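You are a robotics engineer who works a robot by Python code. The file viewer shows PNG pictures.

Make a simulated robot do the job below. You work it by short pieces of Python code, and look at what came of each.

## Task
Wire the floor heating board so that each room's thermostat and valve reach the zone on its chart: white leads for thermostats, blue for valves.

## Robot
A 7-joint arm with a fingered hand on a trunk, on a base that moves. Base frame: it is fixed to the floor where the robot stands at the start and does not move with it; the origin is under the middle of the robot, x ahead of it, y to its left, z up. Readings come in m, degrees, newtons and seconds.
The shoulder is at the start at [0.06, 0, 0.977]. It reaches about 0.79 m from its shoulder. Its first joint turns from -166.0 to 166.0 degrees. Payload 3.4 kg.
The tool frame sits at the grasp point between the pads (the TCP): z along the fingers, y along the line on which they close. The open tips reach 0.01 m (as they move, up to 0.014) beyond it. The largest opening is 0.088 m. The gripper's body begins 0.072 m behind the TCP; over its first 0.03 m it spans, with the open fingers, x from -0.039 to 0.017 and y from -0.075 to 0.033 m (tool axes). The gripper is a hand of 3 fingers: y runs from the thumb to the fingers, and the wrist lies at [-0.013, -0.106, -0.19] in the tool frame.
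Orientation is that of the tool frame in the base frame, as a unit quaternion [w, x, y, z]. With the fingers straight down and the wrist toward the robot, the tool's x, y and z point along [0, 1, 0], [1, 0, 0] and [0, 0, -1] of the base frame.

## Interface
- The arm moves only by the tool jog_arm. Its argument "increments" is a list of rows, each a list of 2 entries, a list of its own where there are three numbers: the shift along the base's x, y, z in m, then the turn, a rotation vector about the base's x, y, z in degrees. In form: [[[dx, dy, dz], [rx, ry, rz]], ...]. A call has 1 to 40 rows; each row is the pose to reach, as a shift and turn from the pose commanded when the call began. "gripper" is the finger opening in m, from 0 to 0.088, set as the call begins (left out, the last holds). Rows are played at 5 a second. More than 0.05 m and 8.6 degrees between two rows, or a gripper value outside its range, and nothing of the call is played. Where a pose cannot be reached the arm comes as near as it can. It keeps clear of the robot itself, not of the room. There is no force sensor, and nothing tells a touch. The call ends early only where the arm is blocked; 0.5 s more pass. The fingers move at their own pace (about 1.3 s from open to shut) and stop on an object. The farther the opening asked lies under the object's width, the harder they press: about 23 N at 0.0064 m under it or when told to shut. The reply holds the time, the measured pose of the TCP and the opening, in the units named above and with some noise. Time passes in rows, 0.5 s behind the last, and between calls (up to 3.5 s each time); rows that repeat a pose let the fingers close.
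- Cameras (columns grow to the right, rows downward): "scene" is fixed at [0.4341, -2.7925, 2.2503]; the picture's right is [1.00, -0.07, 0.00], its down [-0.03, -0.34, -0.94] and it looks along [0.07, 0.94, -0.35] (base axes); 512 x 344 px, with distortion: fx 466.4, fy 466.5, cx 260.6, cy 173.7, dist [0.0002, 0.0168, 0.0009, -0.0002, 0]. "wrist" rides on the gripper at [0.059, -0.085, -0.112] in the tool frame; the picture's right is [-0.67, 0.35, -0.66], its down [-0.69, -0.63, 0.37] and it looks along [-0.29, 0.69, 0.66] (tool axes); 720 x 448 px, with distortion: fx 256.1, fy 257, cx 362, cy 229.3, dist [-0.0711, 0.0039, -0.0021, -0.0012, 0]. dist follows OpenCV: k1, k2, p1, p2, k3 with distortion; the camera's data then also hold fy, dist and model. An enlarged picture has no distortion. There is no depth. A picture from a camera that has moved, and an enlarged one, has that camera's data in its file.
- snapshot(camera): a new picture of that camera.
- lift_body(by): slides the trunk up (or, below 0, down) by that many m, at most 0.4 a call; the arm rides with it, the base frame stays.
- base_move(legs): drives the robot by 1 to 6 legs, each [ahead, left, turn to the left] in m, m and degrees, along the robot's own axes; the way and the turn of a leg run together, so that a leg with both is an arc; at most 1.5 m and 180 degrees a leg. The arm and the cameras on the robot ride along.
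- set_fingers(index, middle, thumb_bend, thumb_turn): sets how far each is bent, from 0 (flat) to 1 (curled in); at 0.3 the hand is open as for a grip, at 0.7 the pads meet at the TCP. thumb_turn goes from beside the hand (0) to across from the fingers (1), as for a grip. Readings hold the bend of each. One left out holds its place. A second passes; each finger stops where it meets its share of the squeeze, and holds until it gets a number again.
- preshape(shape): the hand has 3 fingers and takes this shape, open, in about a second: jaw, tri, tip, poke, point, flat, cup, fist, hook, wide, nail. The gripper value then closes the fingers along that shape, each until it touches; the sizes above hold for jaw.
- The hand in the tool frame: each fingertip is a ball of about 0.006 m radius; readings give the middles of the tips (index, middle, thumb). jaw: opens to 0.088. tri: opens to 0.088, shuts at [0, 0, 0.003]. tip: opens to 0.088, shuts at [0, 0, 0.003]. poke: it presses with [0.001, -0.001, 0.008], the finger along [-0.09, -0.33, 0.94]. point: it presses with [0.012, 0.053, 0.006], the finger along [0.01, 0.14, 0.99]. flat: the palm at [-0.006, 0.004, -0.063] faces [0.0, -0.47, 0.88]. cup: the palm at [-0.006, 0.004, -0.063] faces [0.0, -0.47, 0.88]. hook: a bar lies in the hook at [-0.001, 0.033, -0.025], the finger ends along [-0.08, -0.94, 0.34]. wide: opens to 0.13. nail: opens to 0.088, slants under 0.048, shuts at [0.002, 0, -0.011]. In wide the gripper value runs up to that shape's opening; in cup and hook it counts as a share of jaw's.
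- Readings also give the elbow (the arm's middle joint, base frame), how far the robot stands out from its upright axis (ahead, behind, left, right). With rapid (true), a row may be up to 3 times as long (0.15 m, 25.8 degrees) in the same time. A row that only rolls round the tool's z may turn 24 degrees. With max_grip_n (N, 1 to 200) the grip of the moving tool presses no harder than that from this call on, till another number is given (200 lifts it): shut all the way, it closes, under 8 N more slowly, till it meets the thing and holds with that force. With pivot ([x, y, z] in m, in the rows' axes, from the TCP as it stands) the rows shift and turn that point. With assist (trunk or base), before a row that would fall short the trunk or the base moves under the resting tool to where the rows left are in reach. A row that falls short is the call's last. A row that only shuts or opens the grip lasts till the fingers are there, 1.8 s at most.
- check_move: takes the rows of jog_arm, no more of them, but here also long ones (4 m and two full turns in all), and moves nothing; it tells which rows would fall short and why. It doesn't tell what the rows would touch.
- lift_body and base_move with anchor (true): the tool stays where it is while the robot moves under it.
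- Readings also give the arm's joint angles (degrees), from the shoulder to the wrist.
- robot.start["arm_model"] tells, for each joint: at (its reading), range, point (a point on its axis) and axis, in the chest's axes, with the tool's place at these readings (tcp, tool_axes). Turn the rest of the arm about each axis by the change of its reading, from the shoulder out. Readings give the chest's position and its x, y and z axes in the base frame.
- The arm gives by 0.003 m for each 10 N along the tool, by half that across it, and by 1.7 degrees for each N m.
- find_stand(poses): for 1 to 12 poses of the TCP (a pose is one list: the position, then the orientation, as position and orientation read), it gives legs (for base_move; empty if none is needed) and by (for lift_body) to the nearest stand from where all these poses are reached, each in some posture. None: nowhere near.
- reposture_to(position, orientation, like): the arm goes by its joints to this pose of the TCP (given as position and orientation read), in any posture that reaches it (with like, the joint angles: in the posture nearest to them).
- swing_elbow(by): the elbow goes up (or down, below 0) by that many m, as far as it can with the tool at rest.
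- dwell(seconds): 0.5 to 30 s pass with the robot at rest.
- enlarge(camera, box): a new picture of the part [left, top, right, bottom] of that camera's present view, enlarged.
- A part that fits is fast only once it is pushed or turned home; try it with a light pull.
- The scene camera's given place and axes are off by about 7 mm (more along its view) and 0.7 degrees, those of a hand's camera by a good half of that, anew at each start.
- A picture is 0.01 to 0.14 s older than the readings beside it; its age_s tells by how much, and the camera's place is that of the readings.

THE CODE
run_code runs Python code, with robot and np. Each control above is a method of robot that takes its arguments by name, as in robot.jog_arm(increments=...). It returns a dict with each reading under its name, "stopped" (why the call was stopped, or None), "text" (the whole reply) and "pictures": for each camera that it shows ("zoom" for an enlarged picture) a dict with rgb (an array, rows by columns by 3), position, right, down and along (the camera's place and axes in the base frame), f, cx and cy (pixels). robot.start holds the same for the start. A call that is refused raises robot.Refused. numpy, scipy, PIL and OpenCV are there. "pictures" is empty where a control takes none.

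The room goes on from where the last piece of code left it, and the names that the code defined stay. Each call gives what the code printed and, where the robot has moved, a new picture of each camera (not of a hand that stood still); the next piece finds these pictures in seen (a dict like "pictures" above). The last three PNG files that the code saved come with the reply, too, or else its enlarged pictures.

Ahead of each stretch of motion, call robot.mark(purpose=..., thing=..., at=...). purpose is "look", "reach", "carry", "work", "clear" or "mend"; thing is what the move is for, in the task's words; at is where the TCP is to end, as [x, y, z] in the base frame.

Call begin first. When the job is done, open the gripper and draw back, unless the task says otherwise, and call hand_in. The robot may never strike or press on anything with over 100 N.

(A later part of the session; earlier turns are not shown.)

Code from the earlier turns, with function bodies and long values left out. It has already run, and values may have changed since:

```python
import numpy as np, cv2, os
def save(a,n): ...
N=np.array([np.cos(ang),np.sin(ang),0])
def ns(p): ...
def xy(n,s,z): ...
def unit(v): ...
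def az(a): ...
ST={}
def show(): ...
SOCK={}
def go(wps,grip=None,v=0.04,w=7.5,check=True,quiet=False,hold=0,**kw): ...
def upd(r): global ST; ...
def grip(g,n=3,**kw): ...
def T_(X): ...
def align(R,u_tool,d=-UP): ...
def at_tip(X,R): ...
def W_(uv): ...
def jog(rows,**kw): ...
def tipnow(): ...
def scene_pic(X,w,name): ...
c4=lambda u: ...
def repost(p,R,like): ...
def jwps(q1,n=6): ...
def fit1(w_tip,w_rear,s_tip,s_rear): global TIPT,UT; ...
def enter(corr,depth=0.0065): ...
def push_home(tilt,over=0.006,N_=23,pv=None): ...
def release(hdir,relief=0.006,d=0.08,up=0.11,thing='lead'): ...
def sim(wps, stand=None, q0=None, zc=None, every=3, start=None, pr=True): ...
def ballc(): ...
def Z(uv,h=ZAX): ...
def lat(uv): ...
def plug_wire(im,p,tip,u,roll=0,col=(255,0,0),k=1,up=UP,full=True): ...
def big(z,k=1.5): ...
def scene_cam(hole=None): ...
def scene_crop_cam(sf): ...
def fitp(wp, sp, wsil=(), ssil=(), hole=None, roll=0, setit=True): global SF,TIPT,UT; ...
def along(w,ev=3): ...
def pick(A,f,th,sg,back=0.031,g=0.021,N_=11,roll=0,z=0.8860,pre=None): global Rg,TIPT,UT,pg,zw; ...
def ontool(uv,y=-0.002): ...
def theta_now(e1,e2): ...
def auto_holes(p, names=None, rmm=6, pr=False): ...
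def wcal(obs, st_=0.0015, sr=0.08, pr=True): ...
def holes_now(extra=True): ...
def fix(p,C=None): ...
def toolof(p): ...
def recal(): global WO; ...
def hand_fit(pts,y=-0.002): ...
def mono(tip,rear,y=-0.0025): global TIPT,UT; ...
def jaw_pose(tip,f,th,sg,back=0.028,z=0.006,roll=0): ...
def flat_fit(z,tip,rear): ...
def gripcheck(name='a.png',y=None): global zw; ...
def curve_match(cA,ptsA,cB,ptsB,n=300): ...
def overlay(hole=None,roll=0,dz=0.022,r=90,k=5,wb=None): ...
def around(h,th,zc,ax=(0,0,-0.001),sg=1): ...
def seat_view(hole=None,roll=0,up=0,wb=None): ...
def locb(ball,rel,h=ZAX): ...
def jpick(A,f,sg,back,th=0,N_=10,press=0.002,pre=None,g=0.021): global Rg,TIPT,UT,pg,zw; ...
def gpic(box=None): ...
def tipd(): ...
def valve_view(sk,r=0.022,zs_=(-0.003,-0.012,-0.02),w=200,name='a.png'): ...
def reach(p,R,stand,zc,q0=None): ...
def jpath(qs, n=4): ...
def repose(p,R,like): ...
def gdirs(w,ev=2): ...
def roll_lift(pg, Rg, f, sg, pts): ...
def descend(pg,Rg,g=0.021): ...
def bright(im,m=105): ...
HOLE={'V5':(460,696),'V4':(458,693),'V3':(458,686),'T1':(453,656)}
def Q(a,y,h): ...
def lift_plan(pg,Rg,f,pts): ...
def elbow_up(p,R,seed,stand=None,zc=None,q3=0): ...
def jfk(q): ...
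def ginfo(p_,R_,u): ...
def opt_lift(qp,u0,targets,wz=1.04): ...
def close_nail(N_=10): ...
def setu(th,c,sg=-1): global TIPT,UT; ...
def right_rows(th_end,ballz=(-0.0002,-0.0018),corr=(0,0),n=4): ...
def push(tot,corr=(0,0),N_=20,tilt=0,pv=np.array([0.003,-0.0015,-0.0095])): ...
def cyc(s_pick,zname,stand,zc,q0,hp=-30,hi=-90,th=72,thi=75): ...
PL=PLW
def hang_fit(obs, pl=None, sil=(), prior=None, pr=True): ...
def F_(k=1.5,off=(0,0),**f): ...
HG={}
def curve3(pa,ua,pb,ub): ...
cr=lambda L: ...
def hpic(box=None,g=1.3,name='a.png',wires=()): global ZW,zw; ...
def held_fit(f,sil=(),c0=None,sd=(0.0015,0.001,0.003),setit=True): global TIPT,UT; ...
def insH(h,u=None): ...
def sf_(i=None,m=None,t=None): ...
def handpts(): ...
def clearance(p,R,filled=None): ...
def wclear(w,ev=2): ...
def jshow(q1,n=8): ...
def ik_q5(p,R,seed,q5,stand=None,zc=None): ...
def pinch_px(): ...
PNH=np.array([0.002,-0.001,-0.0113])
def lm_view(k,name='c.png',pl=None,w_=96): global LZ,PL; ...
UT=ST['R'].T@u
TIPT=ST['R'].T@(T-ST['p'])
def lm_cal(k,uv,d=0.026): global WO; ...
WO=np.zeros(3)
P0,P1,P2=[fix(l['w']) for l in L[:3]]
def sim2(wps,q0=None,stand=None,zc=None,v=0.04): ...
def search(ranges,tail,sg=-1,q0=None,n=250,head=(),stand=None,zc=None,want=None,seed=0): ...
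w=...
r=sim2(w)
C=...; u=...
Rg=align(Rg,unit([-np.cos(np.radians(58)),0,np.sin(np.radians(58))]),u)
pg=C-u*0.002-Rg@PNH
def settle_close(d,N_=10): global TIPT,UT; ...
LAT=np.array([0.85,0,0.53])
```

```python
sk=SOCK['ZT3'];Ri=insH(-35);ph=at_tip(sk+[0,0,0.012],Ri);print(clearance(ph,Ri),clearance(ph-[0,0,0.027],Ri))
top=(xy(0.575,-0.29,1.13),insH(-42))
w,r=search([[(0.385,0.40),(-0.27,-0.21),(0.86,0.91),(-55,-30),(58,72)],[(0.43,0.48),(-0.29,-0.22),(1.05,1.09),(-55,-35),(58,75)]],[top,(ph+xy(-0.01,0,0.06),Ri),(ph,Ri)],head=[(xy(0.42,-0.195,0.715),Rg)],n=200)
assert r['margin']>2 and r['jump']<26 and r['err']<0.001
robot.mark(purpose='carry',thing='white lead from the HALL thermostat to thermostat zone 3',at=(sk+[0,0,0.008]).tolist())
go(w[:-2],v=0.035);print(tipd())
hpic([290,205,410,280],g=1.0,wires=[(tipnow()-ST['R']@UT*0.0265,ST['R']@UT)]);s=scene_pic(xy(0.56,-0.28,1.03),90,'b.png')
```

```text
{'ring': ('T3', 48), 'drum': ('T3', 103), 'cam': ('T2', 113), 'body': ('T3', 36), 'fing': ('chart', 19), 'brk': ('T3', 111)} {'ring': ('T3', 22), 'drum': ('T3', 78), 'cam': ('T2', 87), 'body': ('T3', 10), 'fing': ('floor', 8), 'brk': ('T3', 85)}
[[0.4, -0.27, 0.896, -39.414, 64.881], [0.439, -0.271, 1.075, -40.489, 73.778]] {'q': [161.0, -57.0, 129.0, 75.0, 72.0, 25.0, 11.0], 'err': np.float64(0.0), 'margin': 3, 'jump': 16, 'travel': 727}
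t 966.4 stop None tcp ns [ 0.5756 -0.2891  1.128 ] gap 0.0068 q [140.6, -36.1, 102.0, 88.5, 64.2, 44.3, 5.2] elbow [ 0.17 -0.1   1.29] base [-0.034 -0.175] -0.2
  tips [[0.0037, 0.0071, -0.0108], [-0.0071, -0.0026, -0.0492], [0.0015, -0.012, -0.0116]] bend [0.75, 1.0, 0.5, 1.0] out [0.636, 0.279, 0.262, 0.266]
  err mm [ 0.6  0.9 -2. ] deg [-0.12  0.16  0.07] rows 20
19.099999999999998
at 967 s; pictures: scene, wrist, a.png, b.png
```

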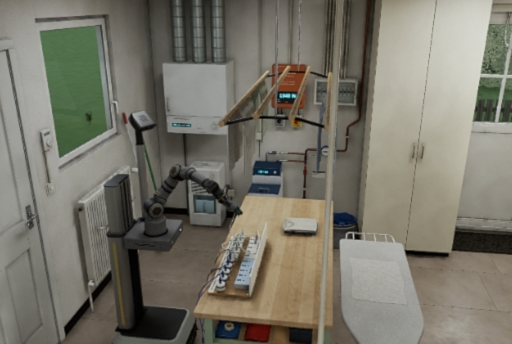

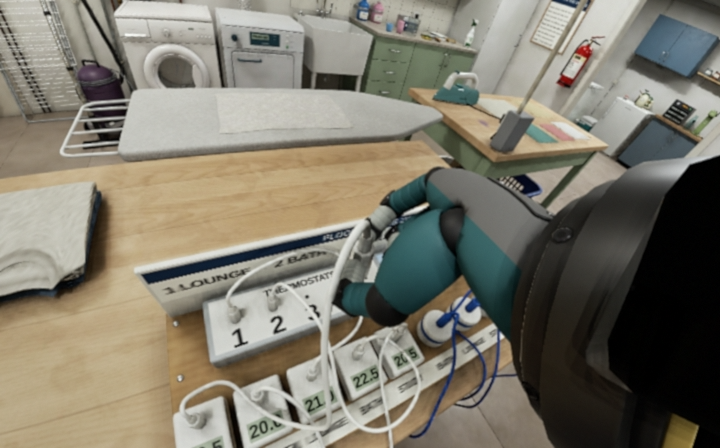

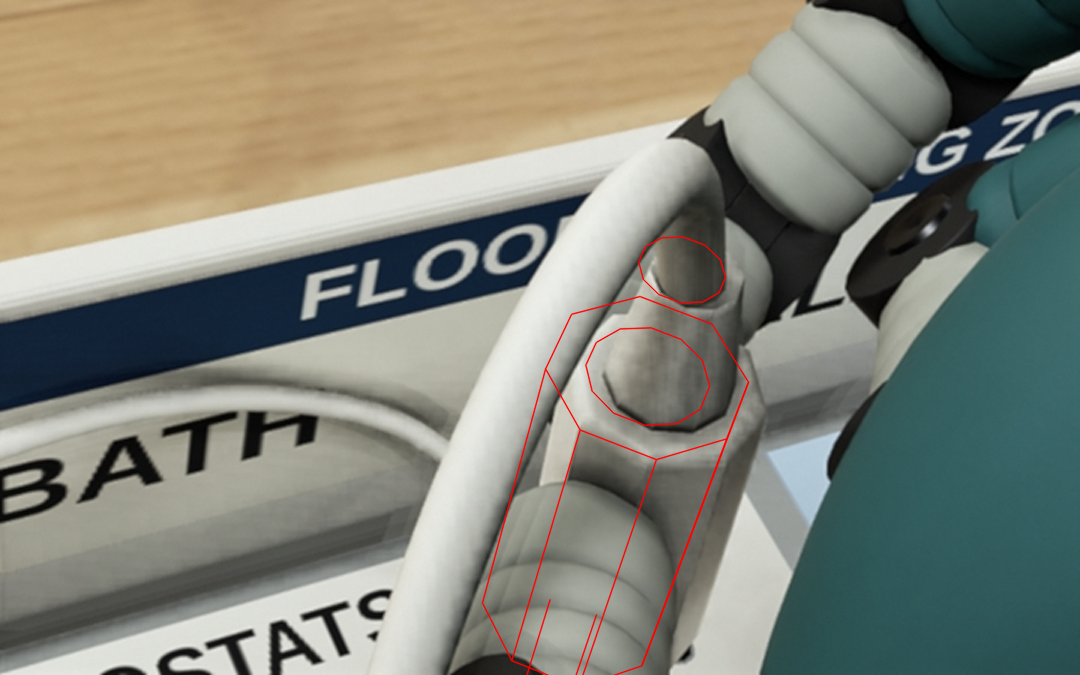

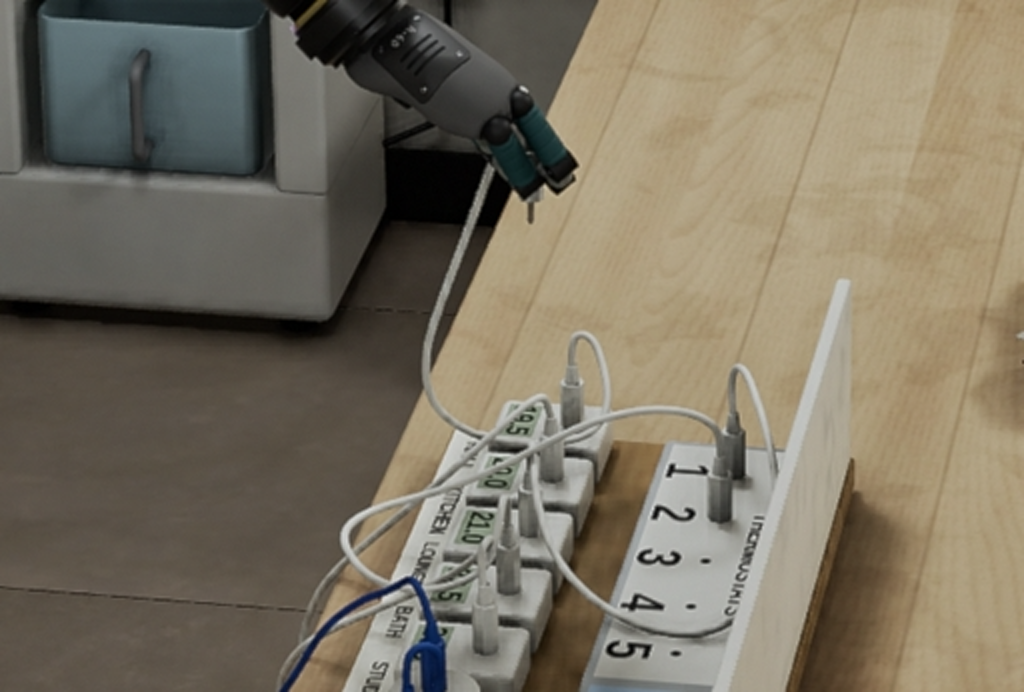

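```python
TIPT=TIPT-LAT*0.0018
Ri=insH(-38);ph=at_tip(sk+[0,0,0.007],Ri)
go([(ph+xy(-0.012,0,0.06),Ri),(ph,Ri)],v=0.035);print(tipd())
recal();overlay(wb=[290,205,410,280]);lm_view('ZT1')
```

```text
t 972.4 stop None tcp ns [ 0.6618 -0.2993  0.9571] gap 0.0044 q [157.5, -62.5, 119.5, 75.1, 86.9, 31.8, 1.5] elbow [ 0.26 -0.11  1.19] base [-0.034 -0.175] -0.2
  tips [[0.0031, 0.0064, -0.0094], [-0.0072, -0.0025, -0.0481], [0.0008, -0.0134, -0.0112]] bend [0.74, 1.0, 0.5, 1.0] out [0.718, 0.279, 0.262, 0.266]
  err mm [-1.9 -0.8  1.8] deg [-0.18 -0.04 -0.01] rows 8
19.8
wcal ['ZV4', 'ZV5'] shift [ 0.45  0.55 -1.21] sd [0.48 1.34 0.7 ] rot [ 0.03 -0.01  0.02] rms mm 0.03
WO [ 0.45  0.55 -1.21] 2
sock in wrist pic [536.0677 755.0699] in scene pic [451.9427 668.8579]
tip-sock [-1.2 -0.1  7.6] u [ 0.0012 -0.0031 -1.    ]
mm per px 0.06914658217389116
at 974 s; pictures: scene, wrist, a.png, b.png, c.png
```

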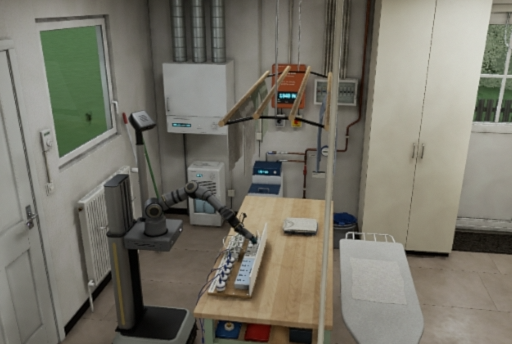

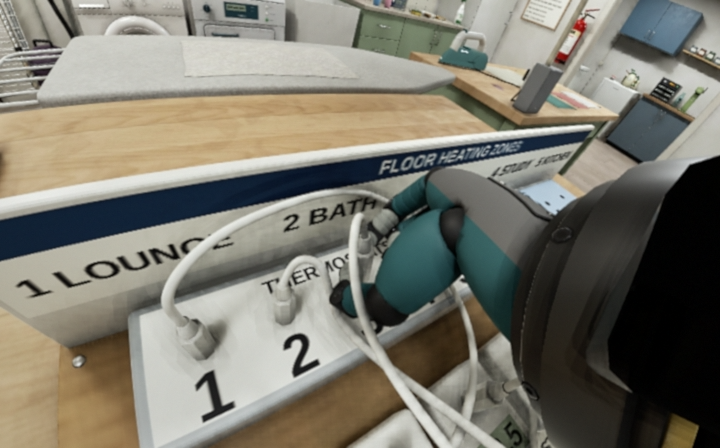

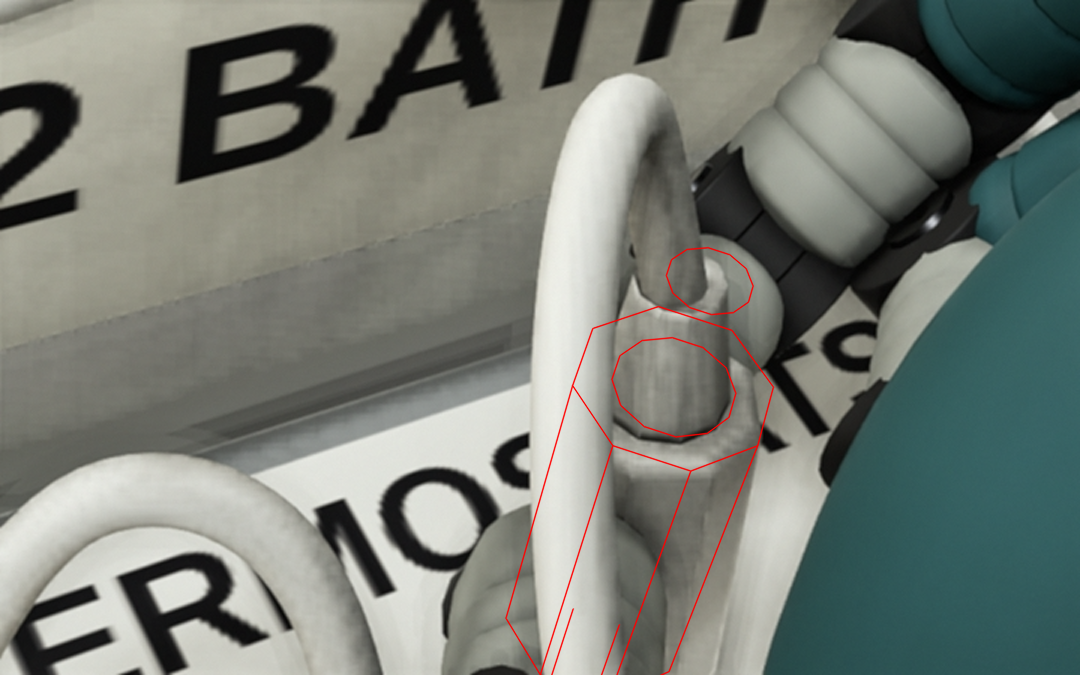

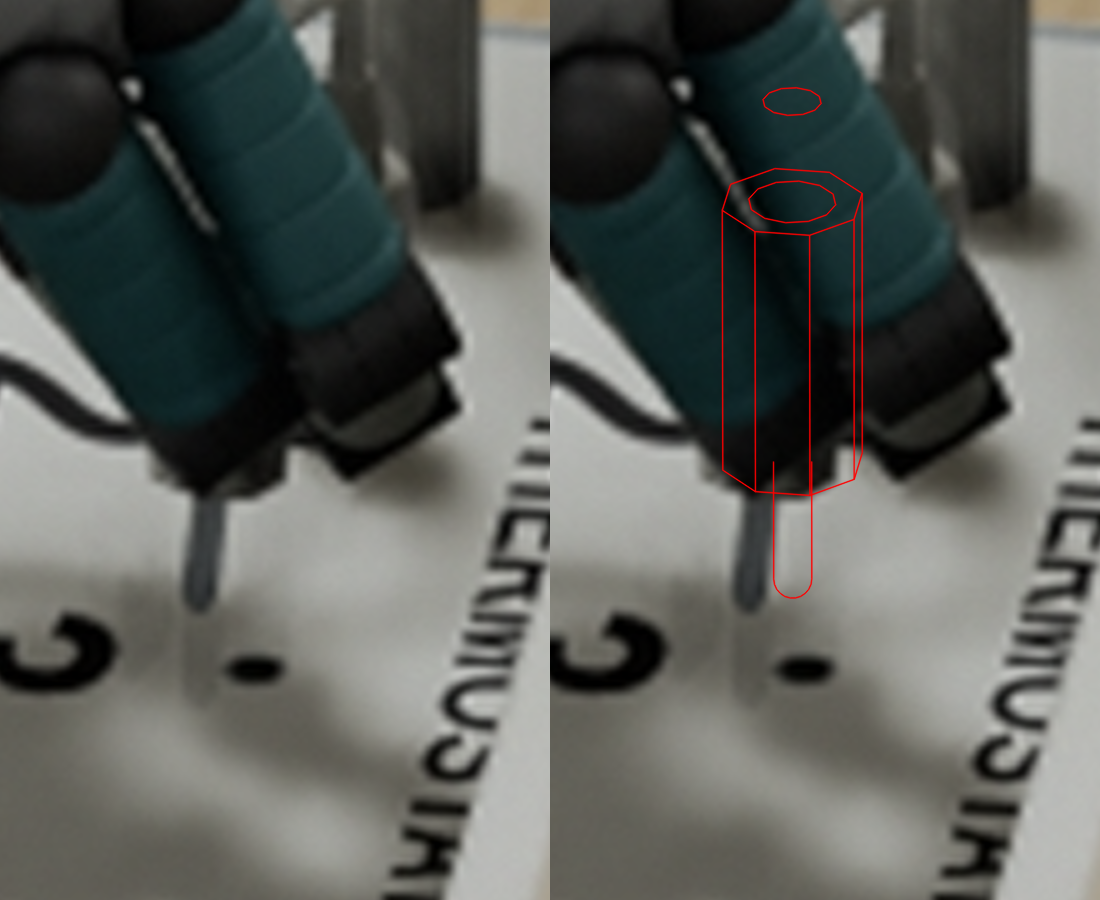

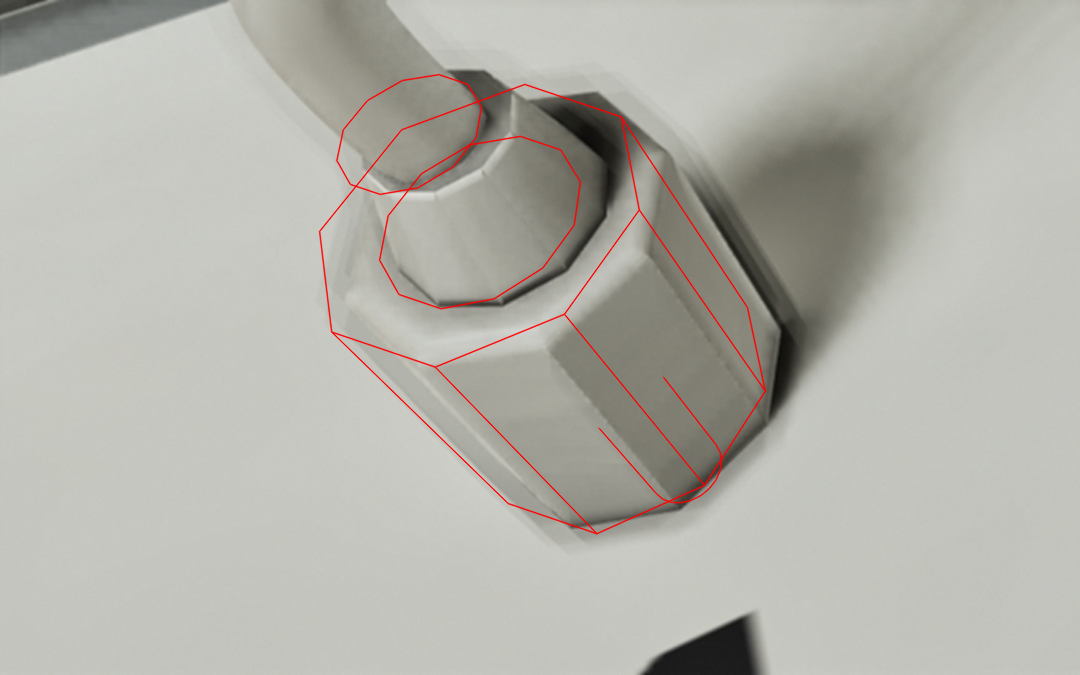

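```python
HOLE['ZT3']=(454,669);lm_cal('ZT1',(494,218))
T,u=fitp(dict(rel=(680,287),rear=(666,388)),dict(ball=(399,595),front=(416,465)),wsil=[[(757,440),(718,670)]],hole=HOLE['ZT3'])
robot.mark(purpose='work',thing='white plug into thermostat zone 3',at=(sk+[0,0,0.008]).tolist())
Ri=align(ST['R'],UT);ph=at_tip(sk+[0,0,0.002],Ri);print(clearance(ph-[0,0,0.016],Ri))
go([(ph,Ri)],v=0.004,w=4);print(tipd())
overlay(HOLE['ZT3'],wb=[290,205,410,280]);lm_view('ZT1')
```

```text
WO += [0.07 0.46 0.13]
res [ 0.  -1.  -0.5  0.9  0.3 -0.7  0.6  0.8 -0.6 -0.1  0.1 -0.4]
u ns [-0.0886 -0.0975 -0.9913] u tool [-0.6368  0.0254  0.7706] th 50.4 tip tool [-19.   -1.2  10. ] tip-sock [-4.5 -3.1  7.4] sd [0.22 0.33 0.39]
{'ring': ('T4', 15), 'drum': ('T3', 75), 'cam': ('T2', 88), 'body': ('T3', 10), 'fing': ('floor', 7), 'brk': ('T3', 82)}
t 975.1 stop None tcp ns [ 0.6657 -0.295   0.9525] gap 0.0043 q [157.7, -64.7, 118.1, 77.7, 104.9, 34.7, -8.7] elbow [ 0.26 -0.11  1.18] base [-0.034 -0.175] -0.2
  tips [[0.0031, 0.0064, -0.0094], [-0.0072, -0.0025, -0.0481], [0.0021, -0.0135, -0.0106]] bend [0.74, 0.99, 0.5, 1.0] out [0.719, 0.279, 0.262, 0.266]
  err mm [0.4 1.8 0.7] deg [ 0.11 -0.11  0.16] rows 4
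19.900000000000002
sock in wrist pic [645.2612 750.6497] in scene pic [451.9427 668.8579]
tip-sock [0.4 1.8 2.6] u [ 0.0016  0.0022 -1.    ]
mm per px 0.06822581753528319
at 977 s; pictures: scene, wrist, a.png, b.png, c.png
```

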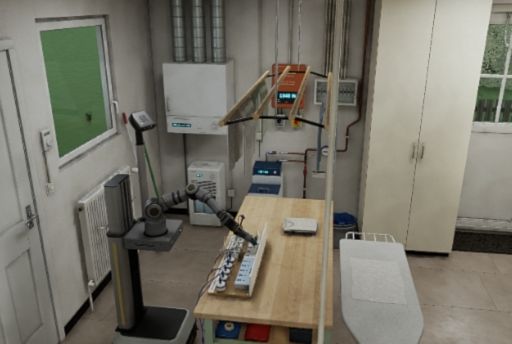

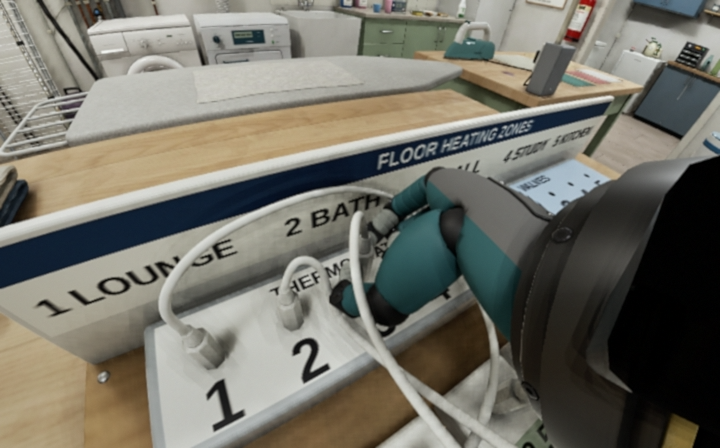

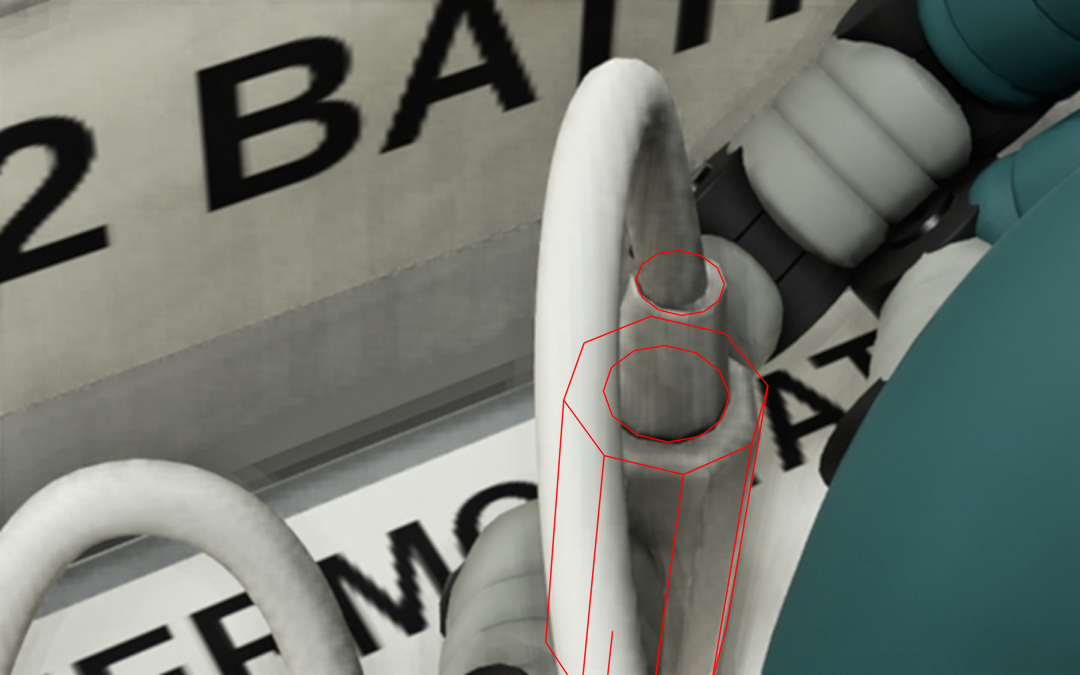

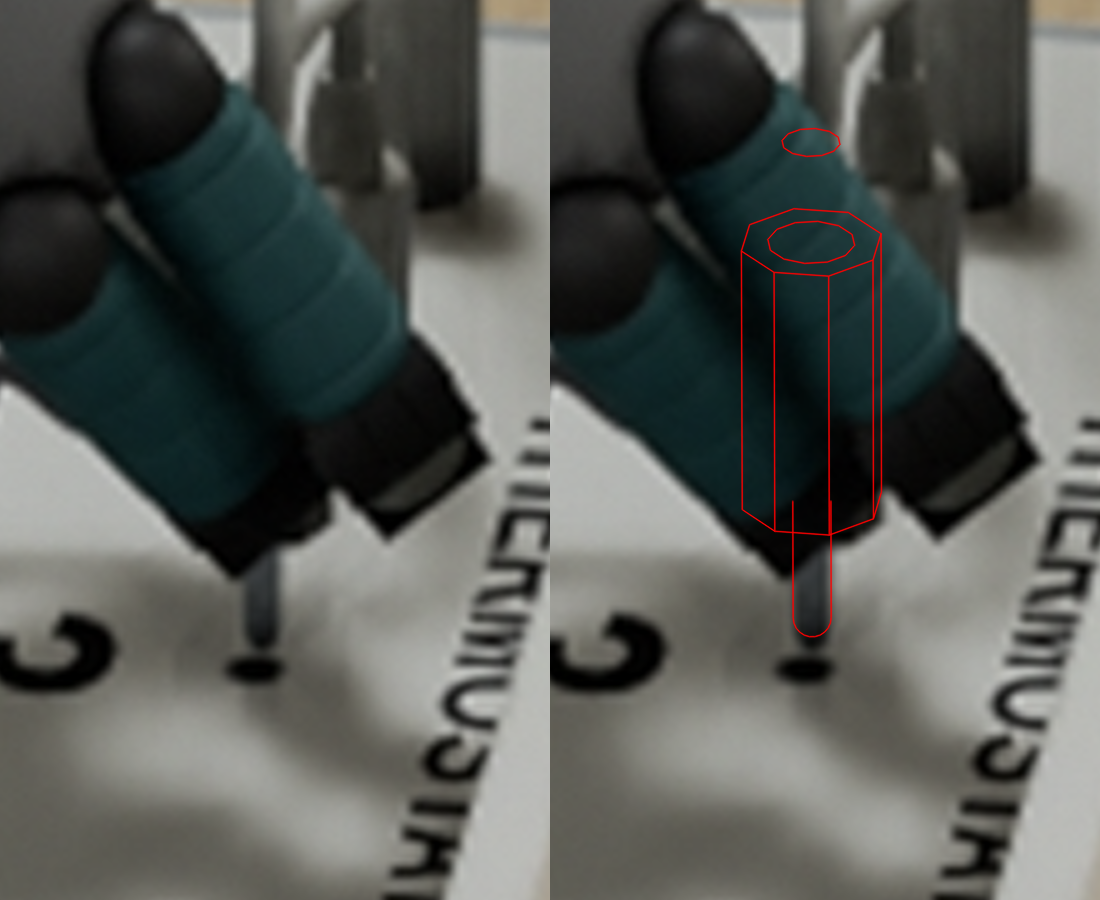

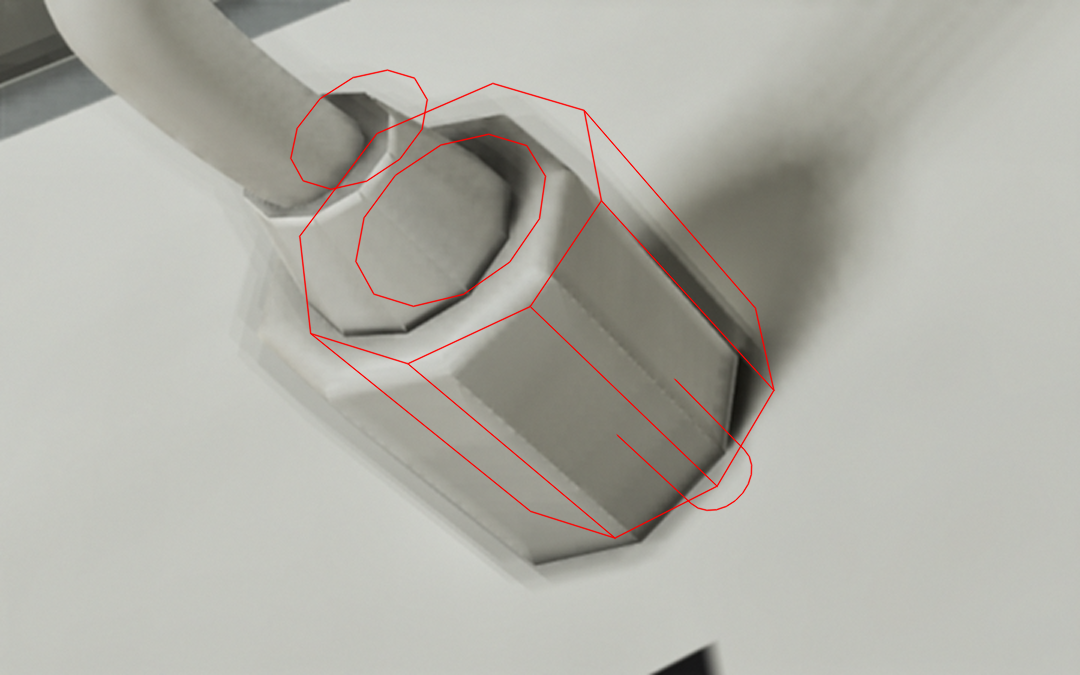

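```python
overlay(HOLE['ZT3'],wb=[290,205,410,280]);lm_view('ZT1','a.png');LZ1=LZ;lm_view('ZT2');print(ns(WO))
```

```text
sock in wrist pic [644.5059 750.9602] in scene pic [451.9427 668.8579]
tip-sock [0.5 1.8 2.5] u [ 0.0013  0.0016 -1.    ]
mm per px 0.0682256604014454
mm per px 0.06105437193438947
[ 0.0005  0.001  -0.0011]
at 982 s; pictures: b.png, a.png, c.png
```

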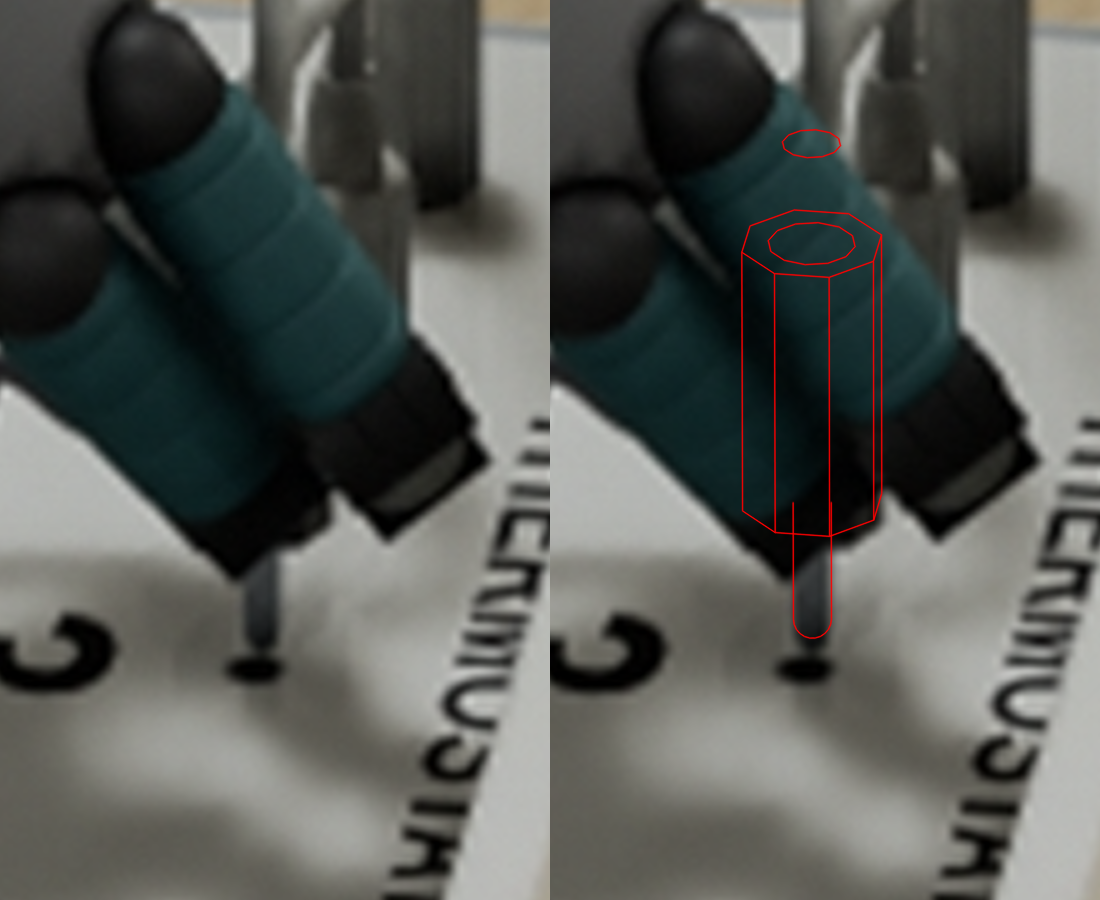

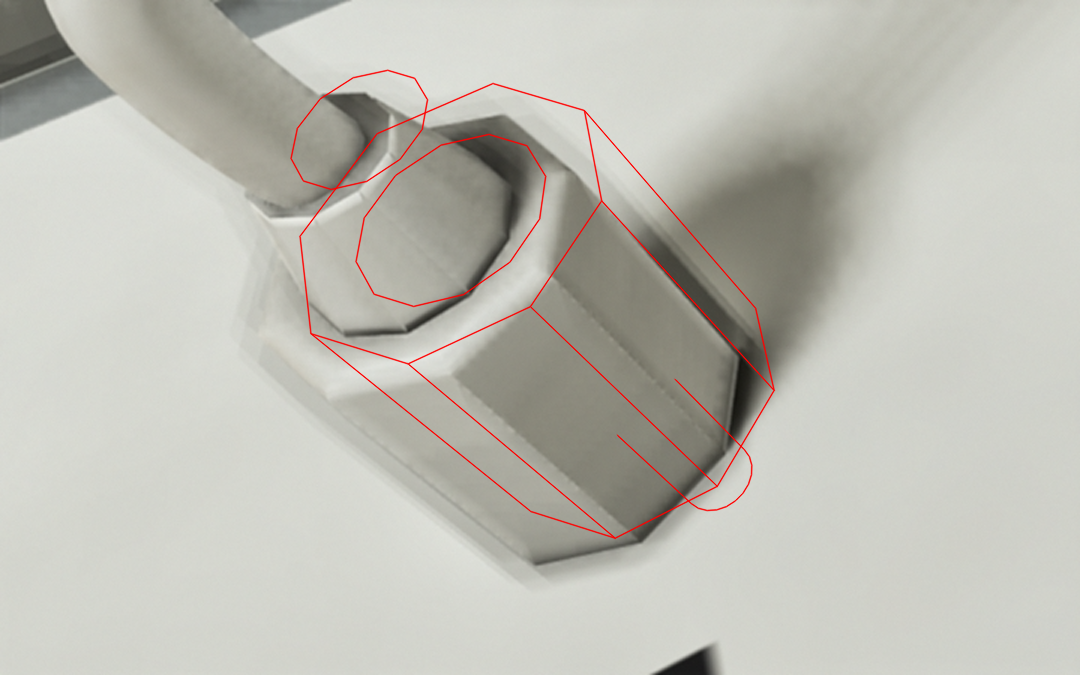

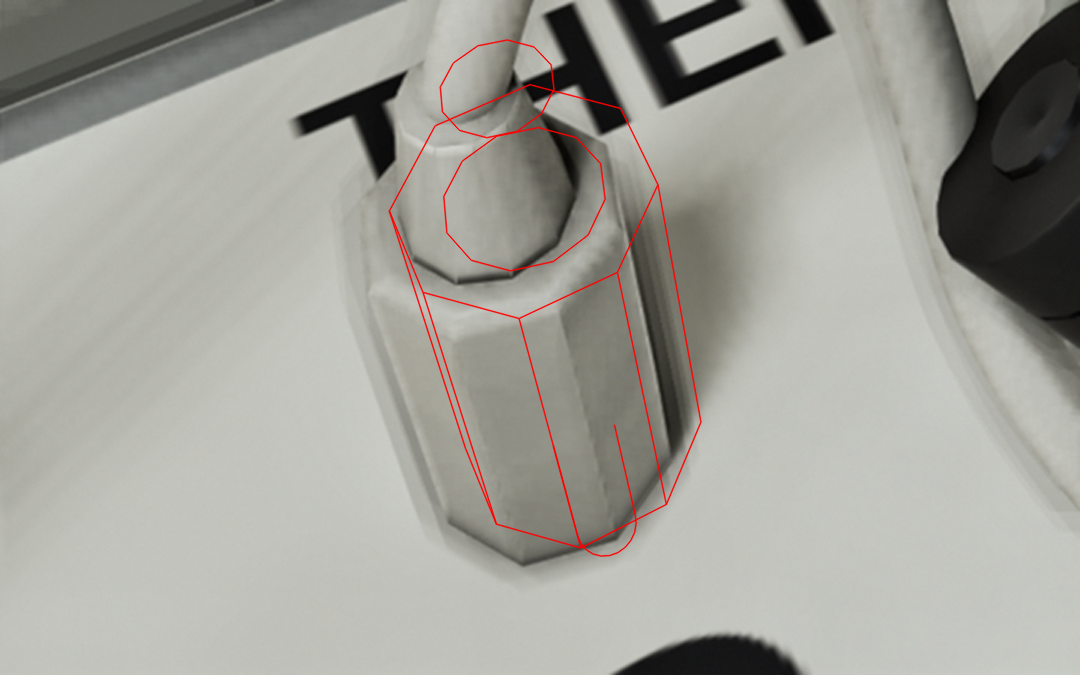

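```python
lm_cal('ZT2',(490,211))
T,u=fitp(dict(rel=(679,287),rear=(666,391)),dict(ball=(462,635)),wsil=[[(757,440),(718,670)]],hole=HOLE['ZT3'],setit=False)
print('model tip',(ns(tipnow()-sk)*1e3).round(1))
e=((T+tipnow())/2-sk)*[1,1,0];e+=N*(ns(T-sk)[0]-e@N);print(ns(e)*1e3)
if np.linalg.norm(e)<0.0018:
    jog([-e+[0,0,-0.0007],-e+[0,0,-0.0022],-e+[0,0,-0.004],-e+[0,0,-0.0058]]);print(tipd());overlay(HOLE['ZT3'],wb=[290,205,410,280])
```

```text
WO += [-0.12 -1.69  0.05]
res [-0.  -0.5 -0.1  0.6  0.  -0.1  0.1 -0.   0.  -0.3]
u ns [ 0.0058 -0.0028 -1.    ] u tool [-0.636   0.0316  0.771 ] th 50.5 tip tool [-19.2  -0.6  10.4] tip-sock [ 0.8 -0.3  2. ] sd [0.25 0.37 0.61]
model tip [0.3 0.1 2.5]
[ 0.8001 -0.1222  0.    ]
t 987.0 stop None tcp ns [ 0.6646 -0.3     0.9465] gap 0.0044 q [157.8, -64.9, 118.5, 78.2, 106.2, 34.5, -10.1] elbow [ 0.26 -0.11  1.17] base [-0.034 -0.175] -0.2
  tips [[0.0031, 0.0064, -0.0094], [-0.0072, -0.0025, -0.0481], [0.0021, -0.0135, -0.0106]] bend [0.74, 0.99, 0.5, 1.0] out [0.718, 0.279, 0.262, 0.266]
19.900000000000002
sock in wrist pic [585.0496 725.8403] in scene pic [451.9427 668.8579]
tip-sock [-0.6 -3.1 -3.3] u [ 0.0005  0.0006 -1.    ]
at 987 s; pictures: scene, wrist, a.png, b.png
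```

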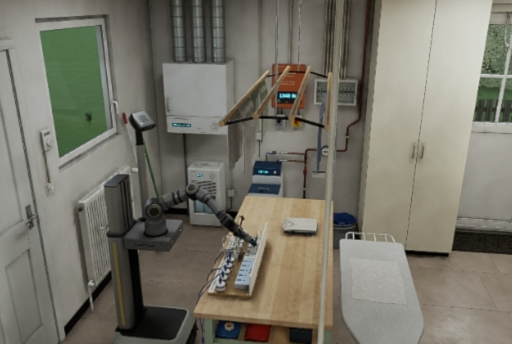

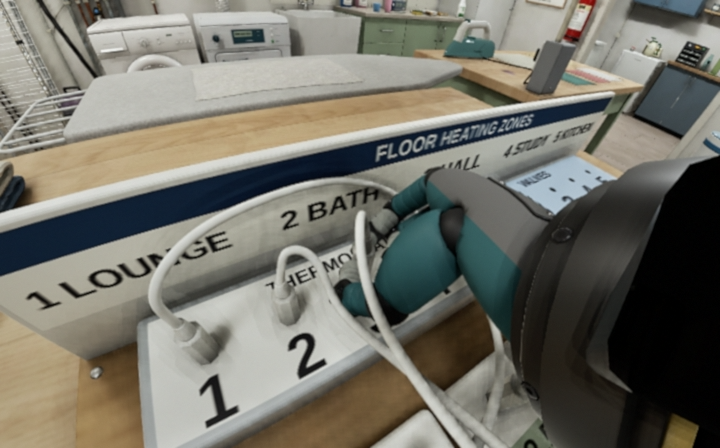

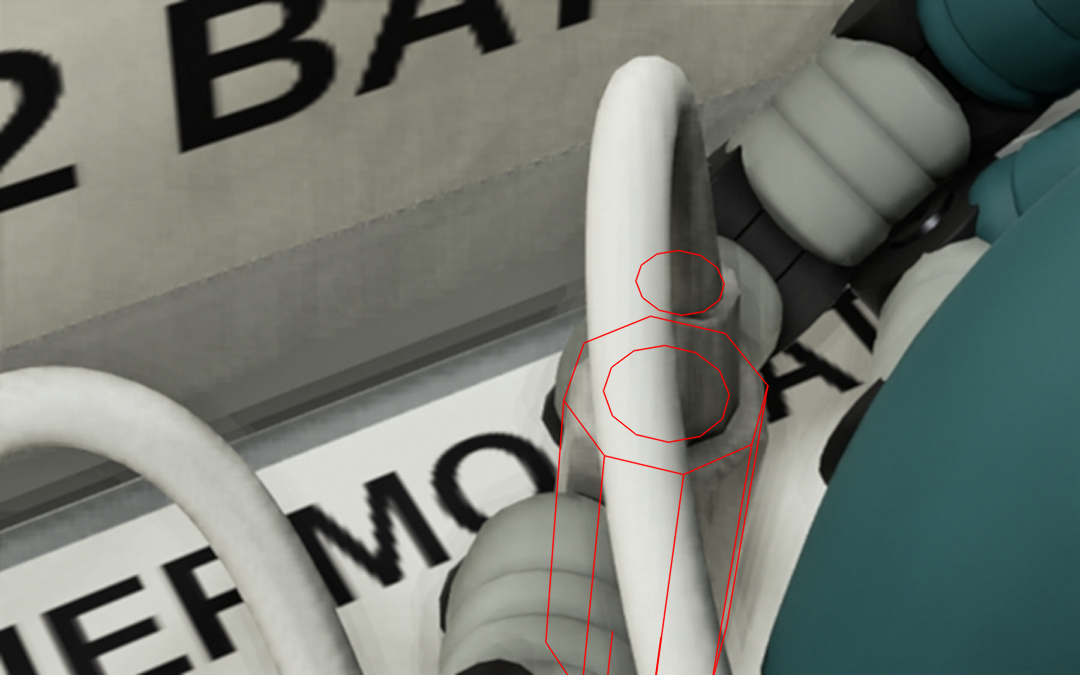

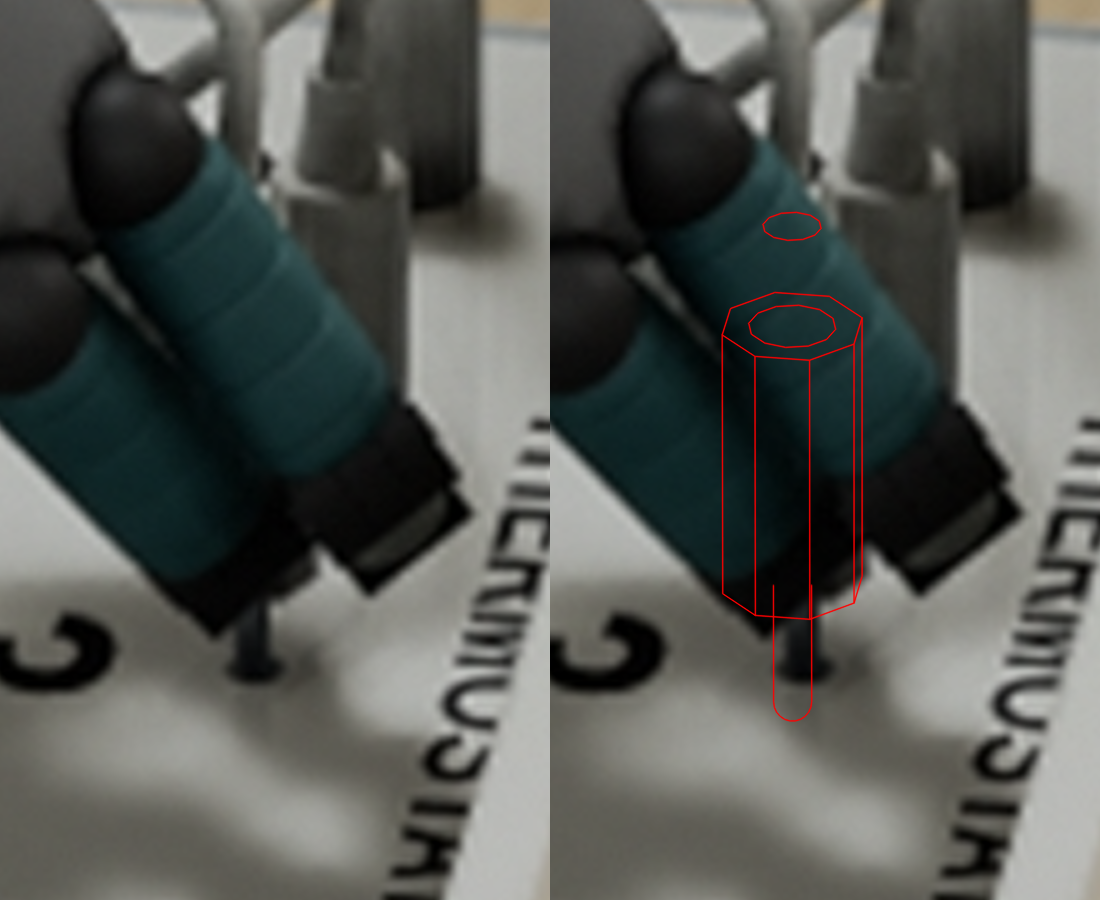

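```python
push(0.0150,(0.5,0.8),20);print(tipd());seat_view(HOLE['ZT3'],wb=[290,205,410,280]);lm_view('ZT2')
```

```text
t 992.2 stop None tcp ns [ 0.6676 -0.2957  0.9344] gap 0.0 q [158.0, -66.4, 119.4, 77.8, 108.5, 33.6, -11.7] elbow [ 0.27 -0.11  1.17] base [-0.034 -0.175] -0.2
  tips [[0.0034, 0.0006, -0.0122], [-0.0069, -0.0006, -0.0501], [0.0036, -0.0074, -0.0128]] bend [0.77, 1.0, 0.53, 1.0] out [0.718, 0.279, 0.262, 0.266]
moved [  2.9   4.3 -12.1]
8.0
sock in wrist pic [669.6725 635.7143] in scene pic [451.9427 668.8579]
mm per px 0.05454760565828489
at 993 s; pictures: scene, wrist, a.png, b.png, c.png
```

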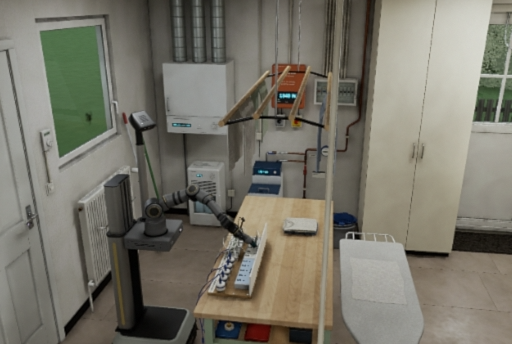

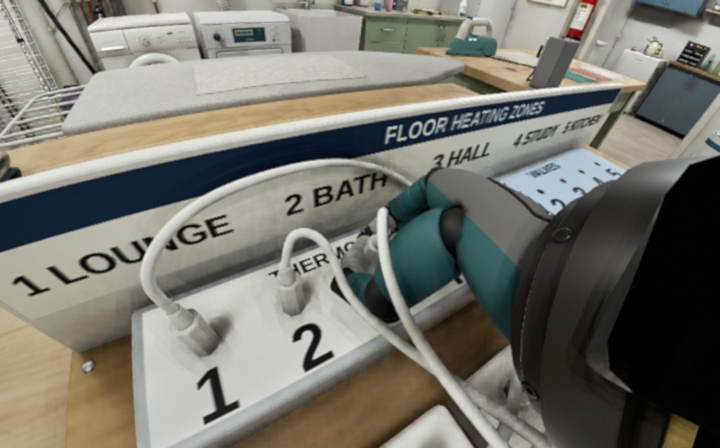

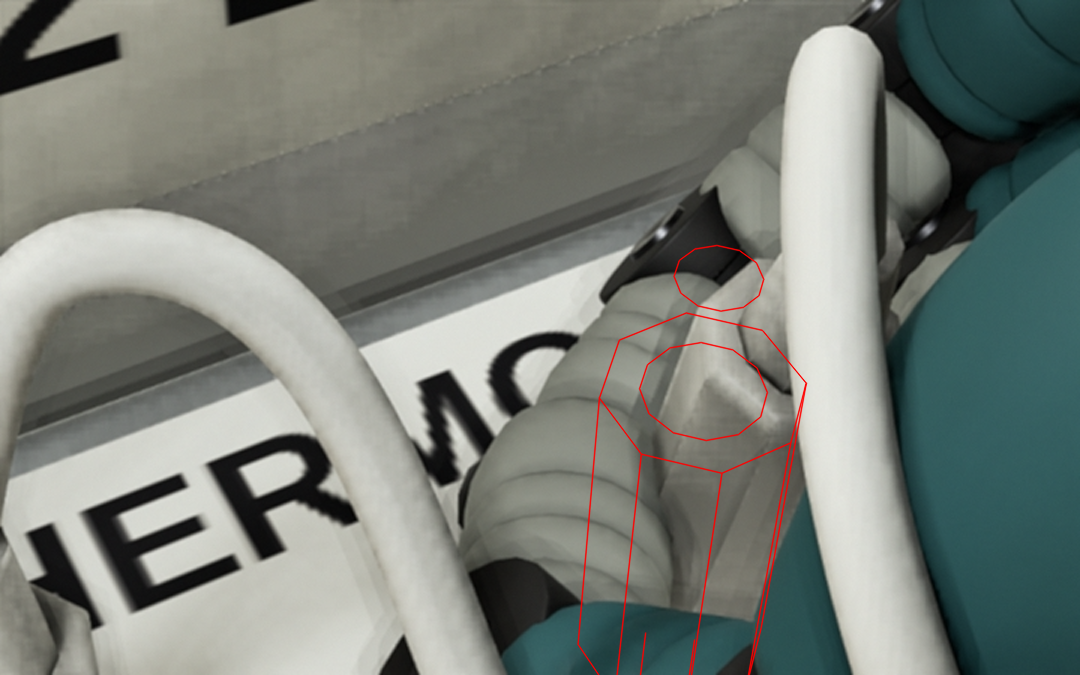

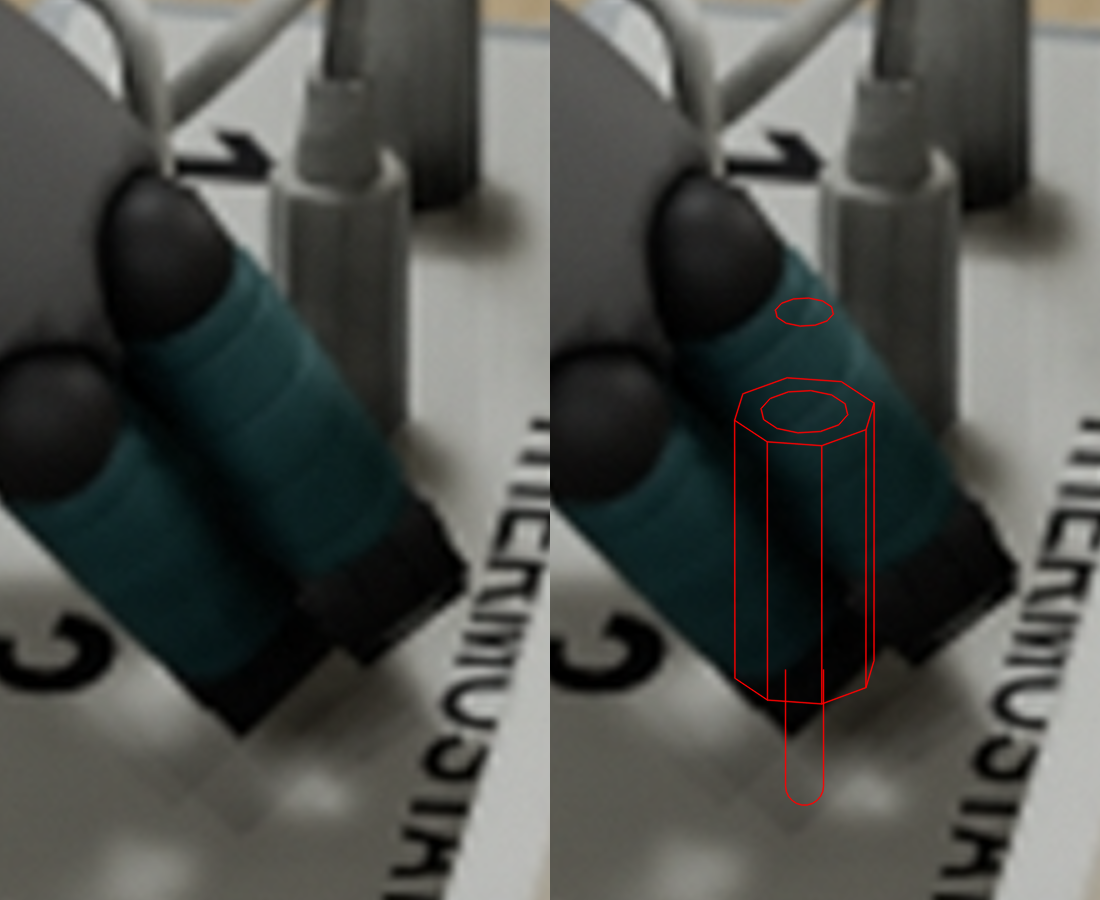

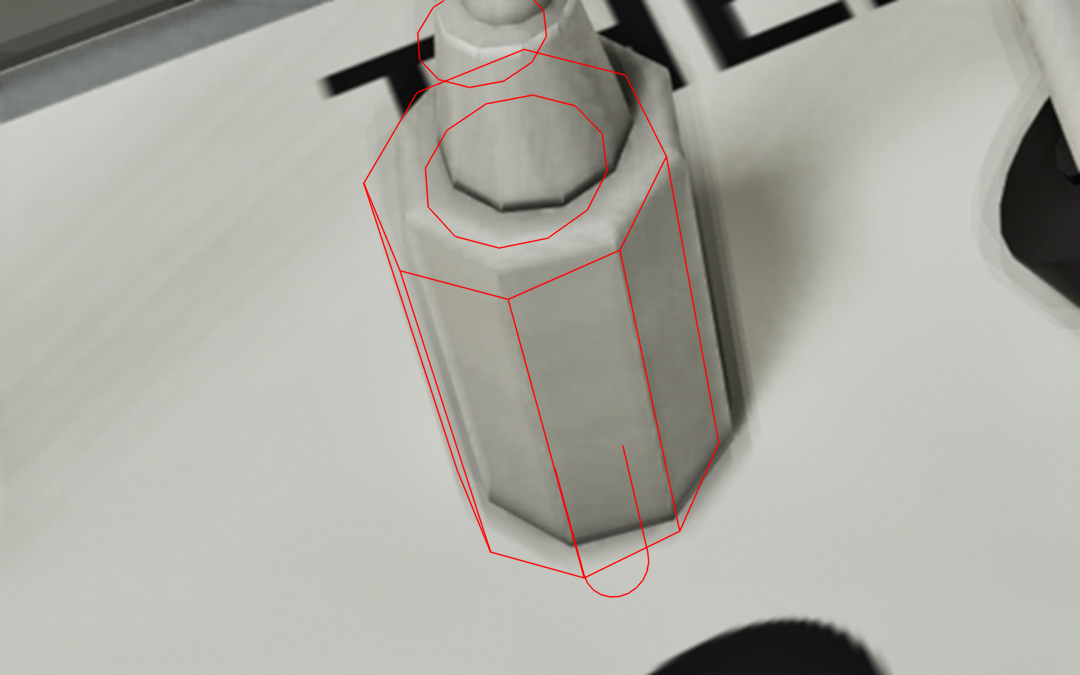

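```python
robot.mark(purpose='mend',thing='white plug into thermostat zone 3',at=(sk+[0,0,0.012]).tolist())
upd(robot.jog_arm(increments=[[[0,0,0],[0,0,0]],[[0,0,0],[0,0,0]],[[0,0,0.002],[0,0,0]],[(az(-38)*0.004+[0,0,0.009]).tolist(),[0,0,0]]],gripper=0.023));show()
seat_view(HOLE['ZT3'],wb=[290,205,410,280],up=0.007);lm_view('ZT2')
```

```text
t 995.6 stop None tcp ns [ 0.6626 -0.2983  0.9398] gap 0.0252 q [157.5, -65.2, 118.8, 79.3, 108.0, 34.4, -12.1] elbow [ 0.27 -0.11  1.17] base [-0.034 -0.175] -0.2
  tips [[0.002, 0.0186, -0.0103], [-0.0074, -0.0027, -0.0395], [0.0005, -0.0193, -0.0127]] bend [0.7, 0.93, 0.5, 1.0] out [0.718, 0.279, 0.262, 0.266]
sock in wrist pic [596.3393 641.1234] in scene pic [451.9427 668.8579]
mm per px 0.05701285530946667
at 997 s; pictures: scene, wrist, a.png, b.png, c.png
```

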